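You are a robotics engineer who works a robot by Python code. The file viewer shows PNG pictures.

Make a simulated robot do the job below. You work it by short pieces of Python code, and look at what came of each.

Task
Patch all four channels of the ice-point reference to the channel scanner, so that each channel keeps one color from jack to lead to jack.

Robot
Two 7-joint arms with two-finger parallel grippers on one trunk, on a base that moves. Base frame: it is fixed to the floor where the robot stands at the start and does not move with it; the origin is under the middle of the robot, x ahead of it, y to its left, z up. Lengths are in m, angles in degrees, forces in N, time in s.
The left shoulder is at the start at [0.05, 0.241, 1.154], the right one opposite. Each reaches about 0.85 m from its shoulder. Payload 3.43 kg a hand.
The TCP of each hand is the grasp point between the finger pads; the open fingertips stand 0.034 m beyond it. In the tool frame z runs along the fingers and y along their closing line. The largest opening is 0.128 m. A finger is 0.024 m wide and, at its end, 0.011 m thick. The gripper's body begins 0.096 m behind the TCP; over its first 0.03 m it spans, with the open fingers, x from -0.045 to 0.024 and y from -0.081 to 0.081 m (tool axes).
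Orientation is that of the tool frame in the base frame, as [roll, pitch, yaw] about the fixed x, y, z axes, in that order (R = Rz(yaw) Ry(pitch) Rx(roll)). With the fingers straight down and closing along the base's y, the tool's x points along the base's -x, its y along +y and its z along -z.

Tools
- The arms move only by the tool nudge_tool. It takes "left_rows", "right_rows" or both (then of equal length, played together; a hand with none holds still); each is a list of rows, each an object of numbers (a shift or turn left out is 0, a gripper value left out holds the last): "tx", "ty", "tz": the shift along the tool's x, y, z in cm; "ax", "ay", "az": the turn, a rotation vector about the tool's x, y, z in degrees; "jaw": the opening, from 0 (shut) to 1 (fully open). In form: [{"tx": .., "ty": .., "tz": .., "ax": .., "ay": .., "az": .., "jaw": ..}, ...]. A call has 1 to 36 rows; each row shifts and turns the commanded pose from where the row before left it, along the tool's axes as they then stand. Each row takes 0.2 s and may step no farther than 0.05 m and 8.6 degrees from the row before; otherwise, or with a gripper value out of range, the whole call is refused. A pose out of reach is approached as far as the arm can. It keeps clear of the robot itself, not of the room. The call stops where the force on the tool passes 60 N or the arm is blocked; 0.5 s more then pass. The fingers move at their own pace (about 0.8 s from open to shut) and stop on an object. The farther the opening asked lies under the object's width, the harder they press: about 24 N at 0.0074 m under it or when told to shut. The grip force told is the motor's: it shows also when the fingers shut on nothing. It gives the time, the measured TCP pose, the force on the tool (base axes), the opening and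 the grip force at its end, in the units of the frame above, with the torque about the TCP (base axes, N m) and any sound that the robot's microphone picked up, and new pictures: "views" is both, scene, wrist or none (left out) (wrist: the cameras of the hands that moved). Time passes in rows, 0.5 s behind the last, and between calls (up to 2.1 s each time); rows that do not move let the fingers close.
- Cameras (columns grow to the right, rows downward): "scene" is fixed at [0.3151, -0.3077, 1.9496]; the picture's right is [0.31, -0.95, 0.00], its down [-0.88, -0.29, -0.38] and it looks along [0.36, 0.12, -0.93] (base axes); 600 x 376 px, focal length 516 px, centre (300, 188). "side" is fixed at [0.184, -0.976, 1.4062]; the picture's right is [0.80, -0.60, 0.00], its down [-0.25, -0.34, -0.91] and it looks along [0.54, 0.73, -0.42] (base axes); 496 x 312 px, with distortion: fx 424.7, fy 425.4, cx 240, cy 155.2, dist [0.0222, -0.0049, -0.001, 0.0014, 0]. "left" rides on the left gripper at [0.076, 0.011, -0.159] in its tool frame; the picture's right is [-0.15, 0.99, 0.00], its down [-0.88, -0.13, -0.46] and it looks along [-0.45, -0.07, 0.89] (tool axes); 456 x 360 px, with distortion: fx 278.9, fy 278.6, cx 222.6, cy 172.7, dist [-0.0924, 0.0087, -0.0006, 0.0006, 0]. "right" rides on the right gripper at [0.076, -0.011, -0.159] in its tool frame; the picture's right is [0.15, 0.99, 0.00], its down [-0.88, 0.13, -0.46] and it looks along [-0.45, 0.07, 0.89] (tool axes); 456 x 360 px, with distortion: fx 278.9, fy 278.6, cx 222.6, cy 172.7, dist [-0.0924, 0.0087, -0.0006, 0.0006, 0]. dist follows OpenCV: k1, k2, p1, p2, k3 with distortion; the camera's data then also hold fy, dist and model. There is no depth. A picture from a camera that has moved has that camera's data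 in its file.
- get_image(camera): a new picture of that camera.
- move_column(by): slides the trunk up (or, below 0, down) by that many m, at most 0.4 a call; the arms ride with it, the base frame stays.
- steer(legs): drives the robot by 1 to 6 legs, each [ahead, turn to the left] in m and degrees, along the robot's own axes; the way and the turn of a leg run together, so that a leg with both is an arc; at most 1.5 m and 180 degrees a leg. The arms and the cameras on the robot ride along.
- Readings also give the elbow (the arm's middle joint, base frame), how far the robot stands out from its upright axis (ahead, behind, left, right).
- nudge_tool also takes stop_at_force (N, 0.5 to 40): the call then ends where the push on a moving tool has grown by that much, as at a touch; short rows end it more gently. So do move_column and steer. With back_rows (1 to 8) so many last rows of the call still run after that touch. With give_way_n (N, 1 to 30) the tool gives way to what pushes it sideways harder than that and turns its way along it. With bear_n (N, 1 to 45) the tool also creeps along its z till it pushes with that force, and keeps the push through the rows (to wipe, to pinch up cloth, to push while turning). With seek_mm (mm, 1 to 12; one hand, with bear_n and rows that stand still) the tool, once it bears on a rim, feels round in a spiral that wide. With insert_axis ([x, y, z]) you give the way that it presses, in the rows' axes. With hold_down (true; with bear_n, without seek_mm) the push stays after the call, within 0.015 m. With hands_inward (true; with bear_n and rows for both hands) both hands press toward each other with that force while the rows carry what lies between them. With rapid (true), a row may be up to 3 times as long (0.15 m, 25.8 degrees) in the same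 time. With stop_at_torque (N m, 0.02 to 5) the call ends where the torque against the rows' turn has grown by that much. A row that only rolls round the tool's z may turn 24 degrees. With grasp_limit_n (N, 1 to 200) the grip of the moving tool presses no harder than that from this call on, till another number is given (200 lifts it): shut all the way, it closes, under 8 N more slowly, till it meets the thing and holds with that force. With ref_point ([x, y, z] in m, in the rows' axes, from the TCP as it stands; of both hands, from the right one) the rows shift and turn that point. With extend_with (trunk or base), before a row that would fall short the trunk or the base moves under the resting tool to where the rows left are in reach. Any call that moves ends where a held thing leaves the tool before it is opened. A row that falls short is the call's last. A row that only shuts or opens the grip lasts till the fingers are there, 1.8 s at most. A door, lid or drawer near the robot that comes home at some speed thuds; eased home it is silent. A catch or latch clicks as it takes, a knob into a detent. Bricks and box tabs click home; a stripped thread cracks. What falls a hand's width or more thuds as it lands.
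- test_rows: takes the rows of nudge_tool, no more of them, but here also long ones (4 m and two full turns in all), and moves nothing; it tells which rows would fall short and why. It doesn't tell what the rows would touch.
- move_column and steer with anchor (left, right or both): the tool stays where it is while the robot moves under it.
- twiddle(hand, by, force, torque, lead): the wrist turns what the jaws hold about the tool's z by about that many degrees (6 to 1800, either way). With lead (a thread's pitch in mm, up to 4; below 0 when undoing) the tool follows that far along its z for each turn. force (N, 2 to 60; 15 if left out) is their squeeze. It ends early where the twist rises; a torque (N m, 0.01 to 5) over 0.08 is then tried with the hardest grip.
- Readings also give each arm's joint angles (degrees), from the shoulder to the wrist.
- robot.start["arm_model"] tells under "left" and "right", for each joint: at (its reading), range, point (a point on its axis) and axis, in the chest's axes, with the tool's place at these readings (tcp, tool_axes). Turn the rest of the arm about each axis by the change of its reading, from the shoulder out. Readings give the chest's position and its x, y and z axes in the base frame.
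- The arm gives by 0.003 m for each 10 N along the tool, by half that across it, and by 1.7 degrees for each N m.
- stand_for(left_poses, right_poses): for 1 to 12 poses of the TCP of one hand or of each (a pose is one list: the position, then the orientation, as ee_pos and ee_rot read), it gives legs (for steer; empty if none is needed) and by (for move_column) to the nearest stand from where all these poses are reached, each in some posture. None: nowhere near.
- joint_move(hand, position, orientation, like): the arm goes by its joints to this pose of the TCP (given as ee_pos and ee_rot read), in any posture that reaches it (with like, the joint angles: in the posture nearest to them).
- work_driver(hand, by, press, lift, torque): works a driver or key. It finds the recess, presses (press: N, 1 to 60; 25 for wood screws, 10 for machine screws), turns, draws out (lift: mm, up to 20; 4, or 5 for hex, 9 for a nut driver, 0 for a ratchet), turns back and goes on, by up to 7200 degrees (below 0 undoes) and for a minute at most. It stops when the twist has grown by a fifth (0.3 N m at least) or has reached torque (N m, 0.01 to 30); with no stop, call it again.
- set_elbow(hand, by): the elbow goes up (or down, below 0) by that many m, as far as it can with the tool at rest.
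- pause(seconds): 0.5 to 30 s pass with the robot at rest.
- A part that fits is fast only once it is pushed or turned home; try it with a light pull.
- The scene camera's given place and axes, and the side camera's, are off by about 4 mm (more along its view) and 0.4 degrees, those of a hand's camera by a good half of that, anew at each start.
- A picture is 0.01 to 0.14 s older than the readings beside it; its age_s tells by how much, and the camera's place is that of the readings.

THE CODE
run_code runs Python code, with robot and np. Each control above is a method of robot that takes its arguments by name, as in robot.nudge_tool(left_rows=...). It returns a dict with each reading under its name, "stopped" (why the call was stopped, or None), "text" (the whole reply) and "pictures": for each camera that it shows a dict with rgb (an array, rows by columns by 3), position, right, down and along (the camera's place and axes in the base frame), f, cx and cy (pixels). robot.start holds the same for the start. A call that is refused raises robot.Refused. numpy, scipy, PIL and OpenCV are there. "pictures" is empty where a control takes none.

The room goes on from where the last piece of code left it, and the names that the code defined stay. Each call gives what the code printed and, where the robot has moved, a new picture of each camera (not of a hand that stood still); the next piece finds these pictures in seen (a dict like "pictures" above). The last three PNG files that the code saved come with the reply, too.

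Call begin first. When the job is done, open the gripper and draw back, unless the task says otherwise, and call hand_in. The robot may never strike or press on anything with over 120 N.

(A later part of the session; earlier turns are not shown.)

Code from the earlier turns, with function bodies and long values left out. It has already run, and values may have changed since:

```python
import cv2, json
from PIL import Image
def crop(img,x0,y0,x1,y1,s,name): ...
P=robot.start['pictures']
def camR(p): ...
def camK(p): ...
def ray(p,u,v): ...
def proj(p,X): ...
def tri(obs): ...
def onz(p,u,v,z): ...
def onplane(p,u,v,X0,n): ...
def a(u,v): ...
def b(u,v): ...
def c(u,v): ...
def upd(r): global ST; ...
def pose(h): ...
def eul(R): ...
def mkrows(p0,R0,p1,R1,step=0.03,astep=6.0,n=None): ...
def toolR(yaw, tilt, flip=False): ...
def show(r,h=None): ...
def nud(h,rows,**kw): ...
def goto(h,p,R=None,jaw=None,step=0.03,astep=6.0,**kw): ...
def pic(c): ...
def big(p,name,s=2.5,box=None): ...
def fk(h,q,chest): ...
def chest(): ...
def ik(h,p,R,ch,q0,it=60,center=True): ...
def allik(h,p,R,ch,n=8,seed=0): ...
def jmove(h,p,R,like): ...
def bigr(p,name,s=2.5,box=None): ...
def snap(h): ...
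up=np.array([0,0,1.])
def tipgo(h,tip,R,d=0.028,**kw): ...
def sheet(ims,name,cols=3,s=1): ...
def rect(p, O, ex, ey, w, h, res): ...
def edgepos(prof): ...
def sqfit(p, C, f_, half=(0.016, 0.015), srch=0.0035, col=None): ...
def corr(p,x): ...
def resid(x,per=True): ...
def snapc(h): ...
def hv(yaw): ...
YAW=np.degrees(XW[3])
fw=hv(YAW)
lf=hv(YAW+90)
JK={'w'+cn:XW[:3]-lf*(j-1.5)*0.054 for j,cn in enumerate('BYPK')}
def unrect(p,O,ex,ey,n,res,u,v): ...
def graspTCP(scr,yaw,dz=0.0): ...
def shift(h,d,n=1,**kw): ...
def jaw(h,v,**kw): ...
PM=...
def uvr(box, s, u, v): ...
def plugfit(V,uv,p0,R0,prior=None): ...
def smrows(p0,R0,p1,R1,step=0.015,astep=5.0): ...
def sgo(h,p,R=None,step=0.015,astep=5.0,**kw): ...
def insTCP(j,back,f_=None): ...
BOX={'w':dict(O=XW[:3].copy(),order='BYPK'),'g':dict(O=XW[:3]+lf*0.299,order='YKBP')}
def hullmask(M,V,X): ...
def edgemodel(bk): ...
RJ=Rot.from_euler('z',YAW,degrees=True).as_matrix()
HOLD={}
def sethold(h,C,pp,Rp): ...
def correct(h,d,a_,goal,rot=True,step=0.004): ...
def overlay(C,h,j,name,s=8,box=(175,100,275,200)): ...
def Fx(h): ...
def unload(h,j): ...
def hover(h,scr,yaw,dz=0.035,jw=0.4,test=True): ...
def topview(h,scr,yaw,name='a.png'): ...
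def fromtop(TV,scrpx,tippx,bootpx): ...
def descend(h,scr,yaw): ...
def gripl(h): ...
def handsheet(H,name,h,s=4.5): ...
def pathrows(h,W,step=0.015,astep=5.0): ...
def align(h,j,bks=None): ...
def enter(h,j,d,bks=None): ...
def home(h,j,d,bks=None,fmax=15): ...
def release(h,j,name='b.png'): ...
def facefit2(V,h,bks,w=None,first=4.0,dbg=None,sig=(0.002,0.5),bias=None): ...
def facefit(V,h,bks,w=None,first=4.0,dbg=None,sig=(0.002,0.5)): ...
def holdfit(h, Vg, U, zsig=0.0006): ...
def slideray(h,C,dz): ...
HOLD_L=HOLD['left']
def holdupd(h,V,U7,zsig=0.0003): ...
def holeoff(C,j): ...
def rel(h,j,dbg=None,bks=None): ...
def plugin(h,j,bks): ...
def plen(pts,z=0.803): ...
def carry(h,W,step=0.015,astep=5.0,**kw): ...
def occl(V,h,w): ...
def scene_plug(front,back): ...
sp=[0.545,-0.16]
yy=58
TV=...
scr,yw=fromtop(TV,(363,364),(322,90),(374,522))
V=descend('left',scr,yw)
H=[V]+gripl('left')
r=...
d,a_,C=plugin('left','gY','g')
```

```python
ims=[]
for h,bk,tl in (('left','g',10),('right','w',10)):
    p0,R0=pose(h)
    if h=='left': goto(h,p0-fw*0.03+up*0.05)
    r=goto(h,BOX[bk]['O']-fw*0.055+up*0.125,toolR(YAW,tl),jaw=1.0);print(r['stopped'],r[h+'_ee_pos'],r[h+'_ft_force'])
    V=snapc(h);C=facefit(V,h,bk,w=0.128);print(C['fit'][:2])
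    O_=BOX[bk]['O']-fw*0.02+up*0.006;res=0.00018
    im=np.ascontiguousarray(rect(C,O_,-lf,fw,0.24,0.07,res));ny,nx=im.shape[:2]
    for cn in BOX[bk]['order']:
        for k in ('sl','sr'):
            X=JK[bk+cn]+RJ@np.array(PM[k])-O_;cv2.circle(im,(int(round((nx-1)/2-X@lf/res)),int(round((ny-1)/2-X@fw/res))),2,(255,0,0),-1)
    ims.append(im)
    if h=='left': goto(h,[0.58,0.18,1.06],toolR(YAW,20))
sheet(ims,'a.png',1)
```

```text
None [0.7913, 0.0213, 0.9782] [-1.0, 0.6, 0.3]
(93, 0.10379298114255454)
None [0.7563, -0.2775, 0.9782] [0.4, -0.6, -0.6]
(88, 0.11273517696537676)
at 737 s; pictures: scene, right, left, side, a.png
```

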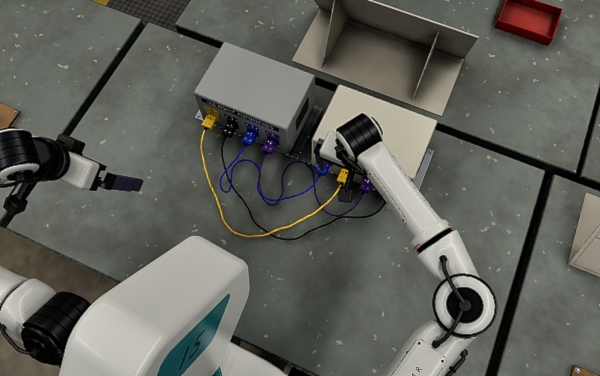

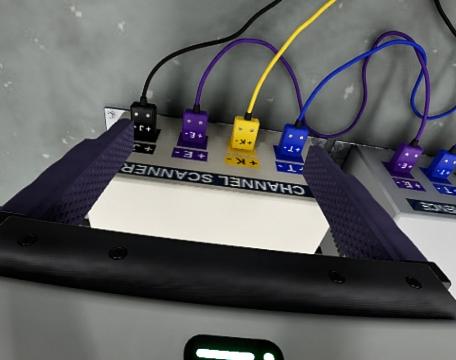

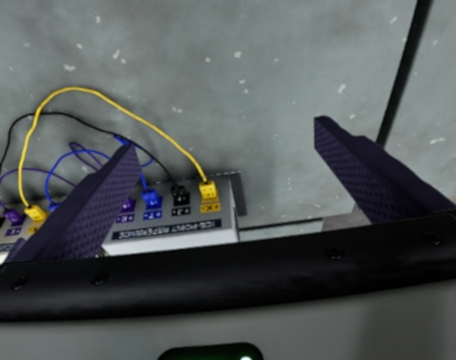

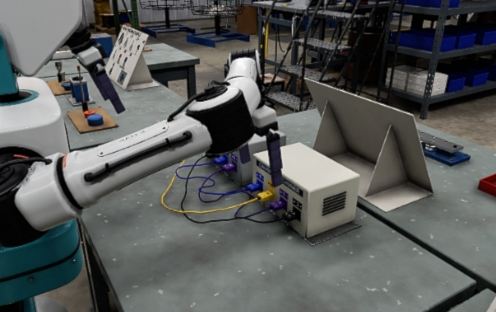

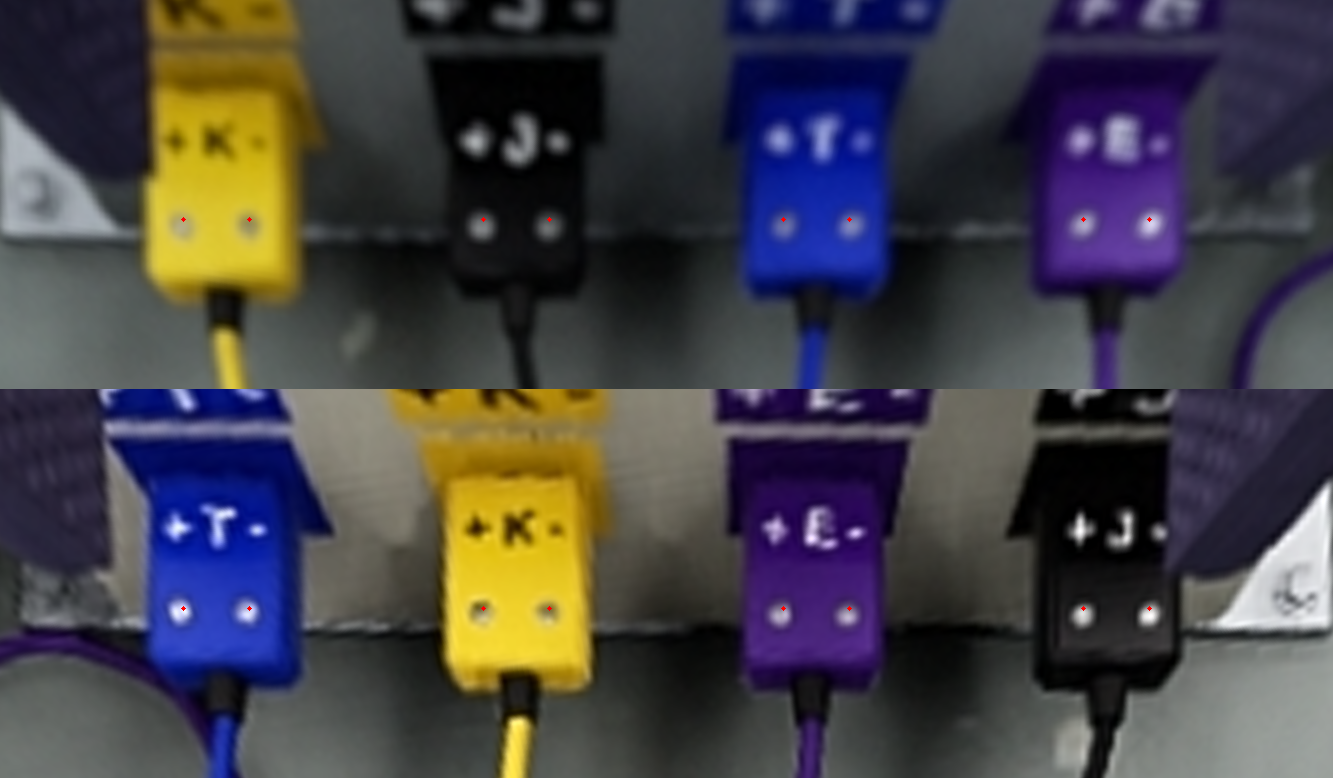

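```python
h='right';bk='w'
R=toolR(YAW,-15);cam=np.array([0.076,-0.011,-0.159])
p=BOX[bk]['O']-fw*0.004-R@cam;p[2]=0.985;print(p)
p0,R0=pose(h);t=robot.test_rows(right_rows=mkrows(p0,R0,p,R))['text'];print(t)
if 'every row' not in t:
    R=toolR(YAW+180,25);p=BOX[bk]['O']-fw*0.004-R@cam;p[2]=0.975;print(p)
    t=robot.test_rows(right_rows=mkrows(p0,R0,p0+up*0.03,toolR(YAW-90,0))+mkrows(p0+up*0.03,toolR(YAW-90,0),p,R))['text'];print(t)
```

```text
[ 0.8411 -0.2751  0.985 ]
right hand would fall short: row 3, 4, 5 (row 3: the arm is stretched; short by 0.003 m and 1.0 degrees; no clear posture reaches the last pose from here; it does with the base 0.2 m ahead and 0.0 to the left; with extend_with the robot looks for a place from which the rows are in reach)
[ 0.6714 -0.2789  0.975 ]
every row is in reach
at 737 s; pictures: scene, side
```

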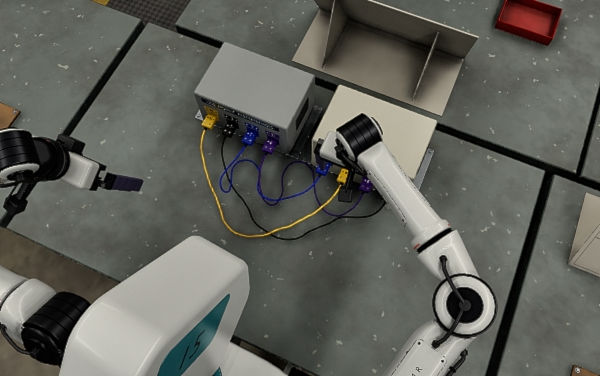

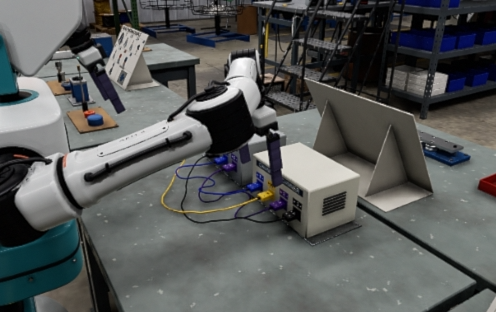

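```python
ims=[]
R=toolR(YAW-90,0)
p=BOX['w']['O']-fw*0.012-R@cam+lf*0.085;p[2]=0.985;print(p)
p0,R0=pose('right');t=robot.test_rows(right_rows=mkrows(p0,R0,p,R))['text'];print(t)
if 'every row' in t:
    r=goto('right',p,R);show(r,'right');V=snapc('right')
    O_=BOX['w']['O']-fw*0.01+up*0.006
    Image.fromarray(rect(V,O_,-lf,fw,0.24,0.09,0.00018)).save('a.png')
```

```text
[ 0.8118 -0.274   0.985 ]
every row is in reach
time 740.7; stopped None; 
right pos [0.8114, -0.2735, 0.9854] rot [-179.8, 0.1, 83.7] F [0.0, 0.0, -1.0] M [-0.01, 0.03, 0.02] w 0.1281 0.1 
   q [104.7, -6.6, -101.7, 23.7, -72.0, 98.3, -61.1] elb [0.5324, -0.3673, 1.1738]
   EXTRA: ["right joints allow a turn about the tool's z of: [230.0, -110.0]"]
at 741 s; pictures: scene, right, side, a.png
```

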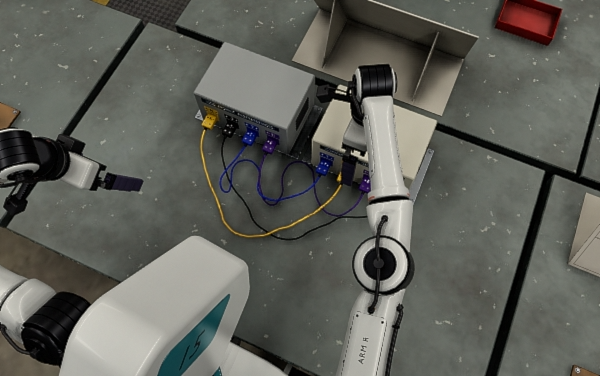

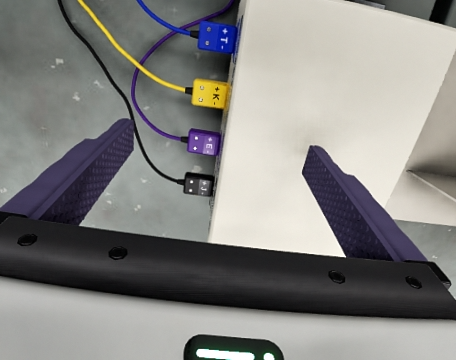

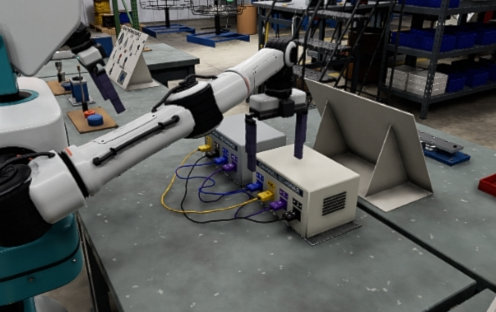

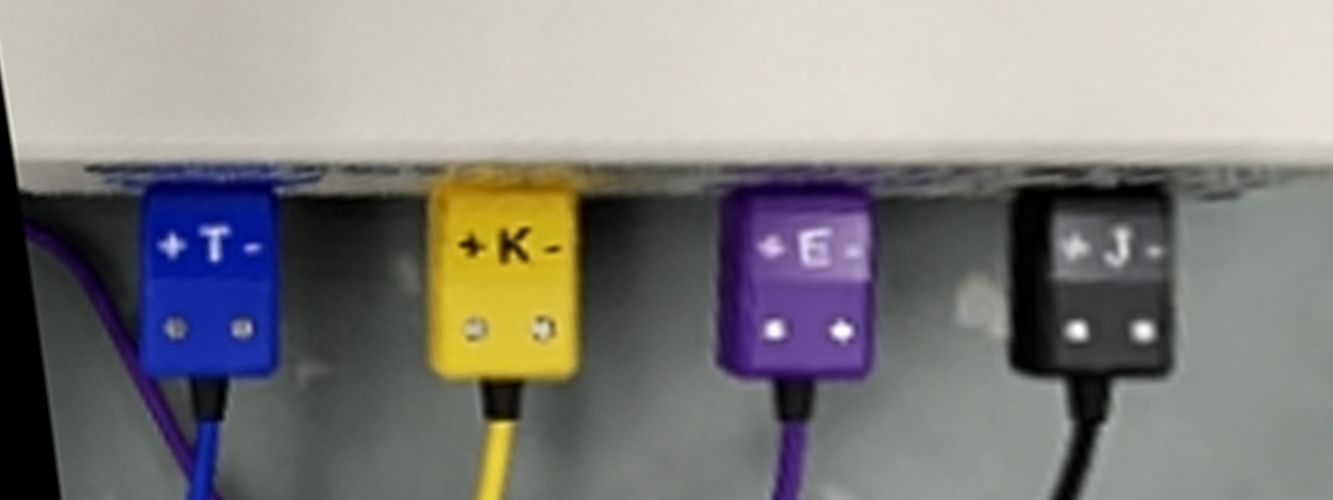

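```python
r=goto('right',[0.70,-0.36,1.04],toolR(-60,5))
r=goto('right',[0.56,-0.50,1.06],toolR(-30,10))
r=goto('left',[0.54,0.22,1.06],toolR(10,15))
r=upd(robot.pause(seconds=3));show(r)
Sx=pic('scene');crop(Sx['rgb'],170,30,460,260,4,'a.png')
a0=P['scene']['rgb'].astype(int);a1=Sx['rgb'].astype(int)
Image.fromarray(cv2.resize(np.clip(np.abs(a1-a0)*3,0,255).astype(np.uint8),None,fx=2,fy=2)).save('b.png')
```

```text
time 751.2; stopped None; 
left pos [0.5405, 0.2176, 1.0604] rot [179.8, 14.8, -170.1] F [0.3, -0.1, -0.7] M [0.01, 0.02, 0.01] w 0.1278 0.0 
   q [54.4, 103.6, -14.3, 131.4, -67.7, 105.0, -126.3] elb [0.2898, 0.4006, 1.1597]
right pos [0.5606, -0.5041, 1.0616] rot [179.8, 9.7, 150.2] F [0.2, 0.3, 0.4] M [-0.01, 0.03, -0.01] w 0.1281 0.0 
   q [126.5, 65.2, -95.8, 114.0, -73.7, 105.4, -108.1] elb [0.3112, -0.6724, 1.191]
at 751 s; pictures: scene, right, left, side, a.png, b.png
```

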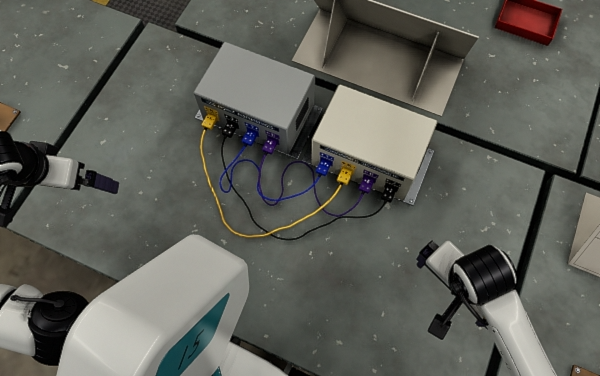

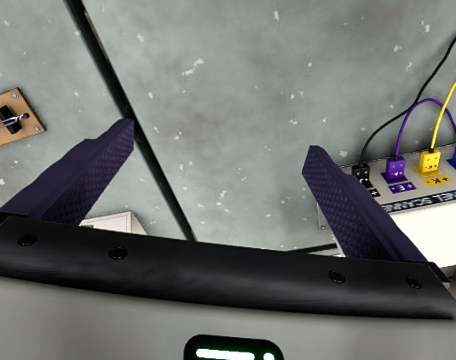

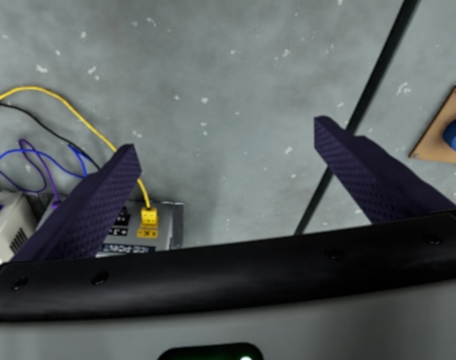

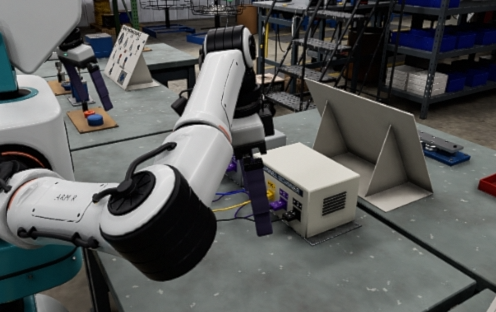

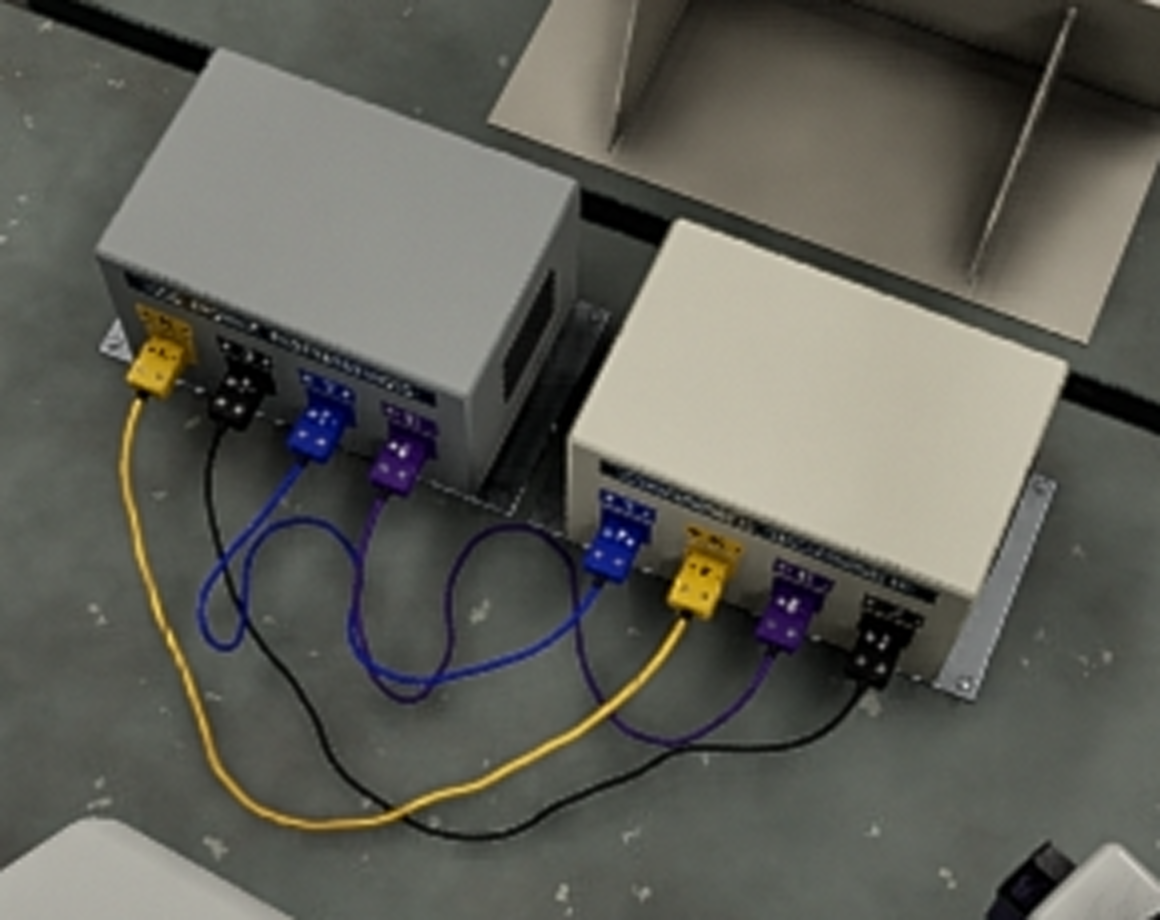

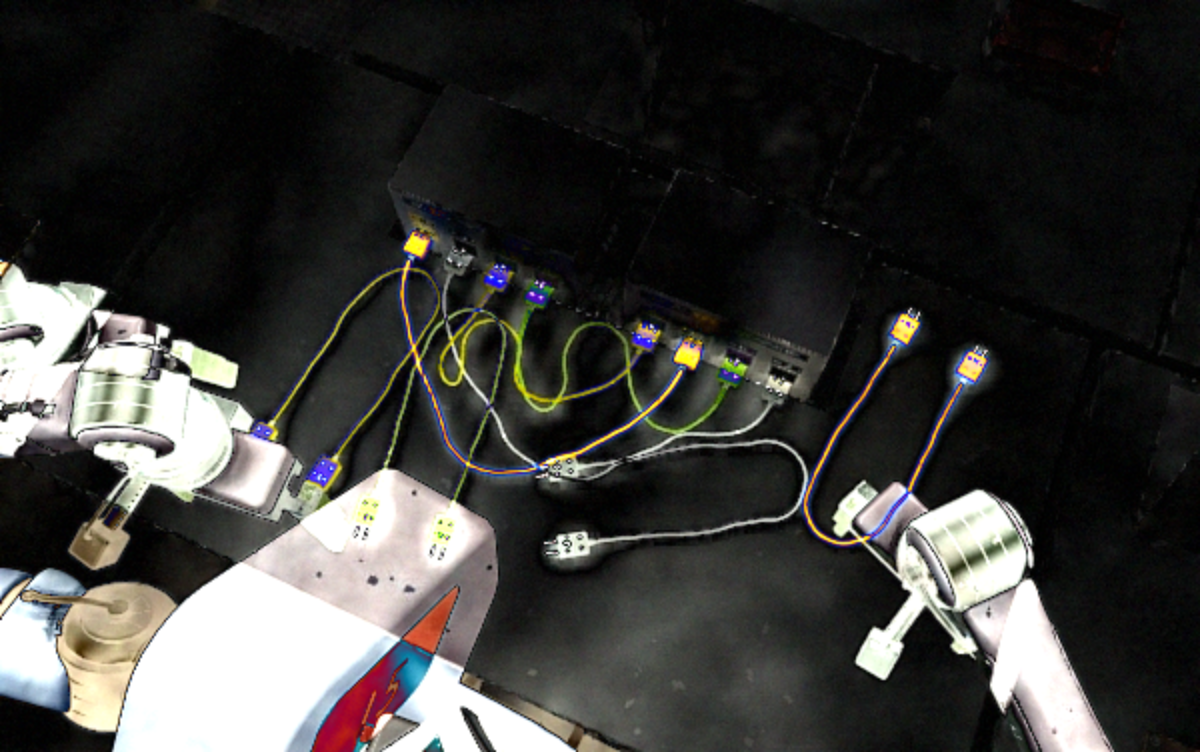

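Request:
hand_in()

```text
Handed in.
```

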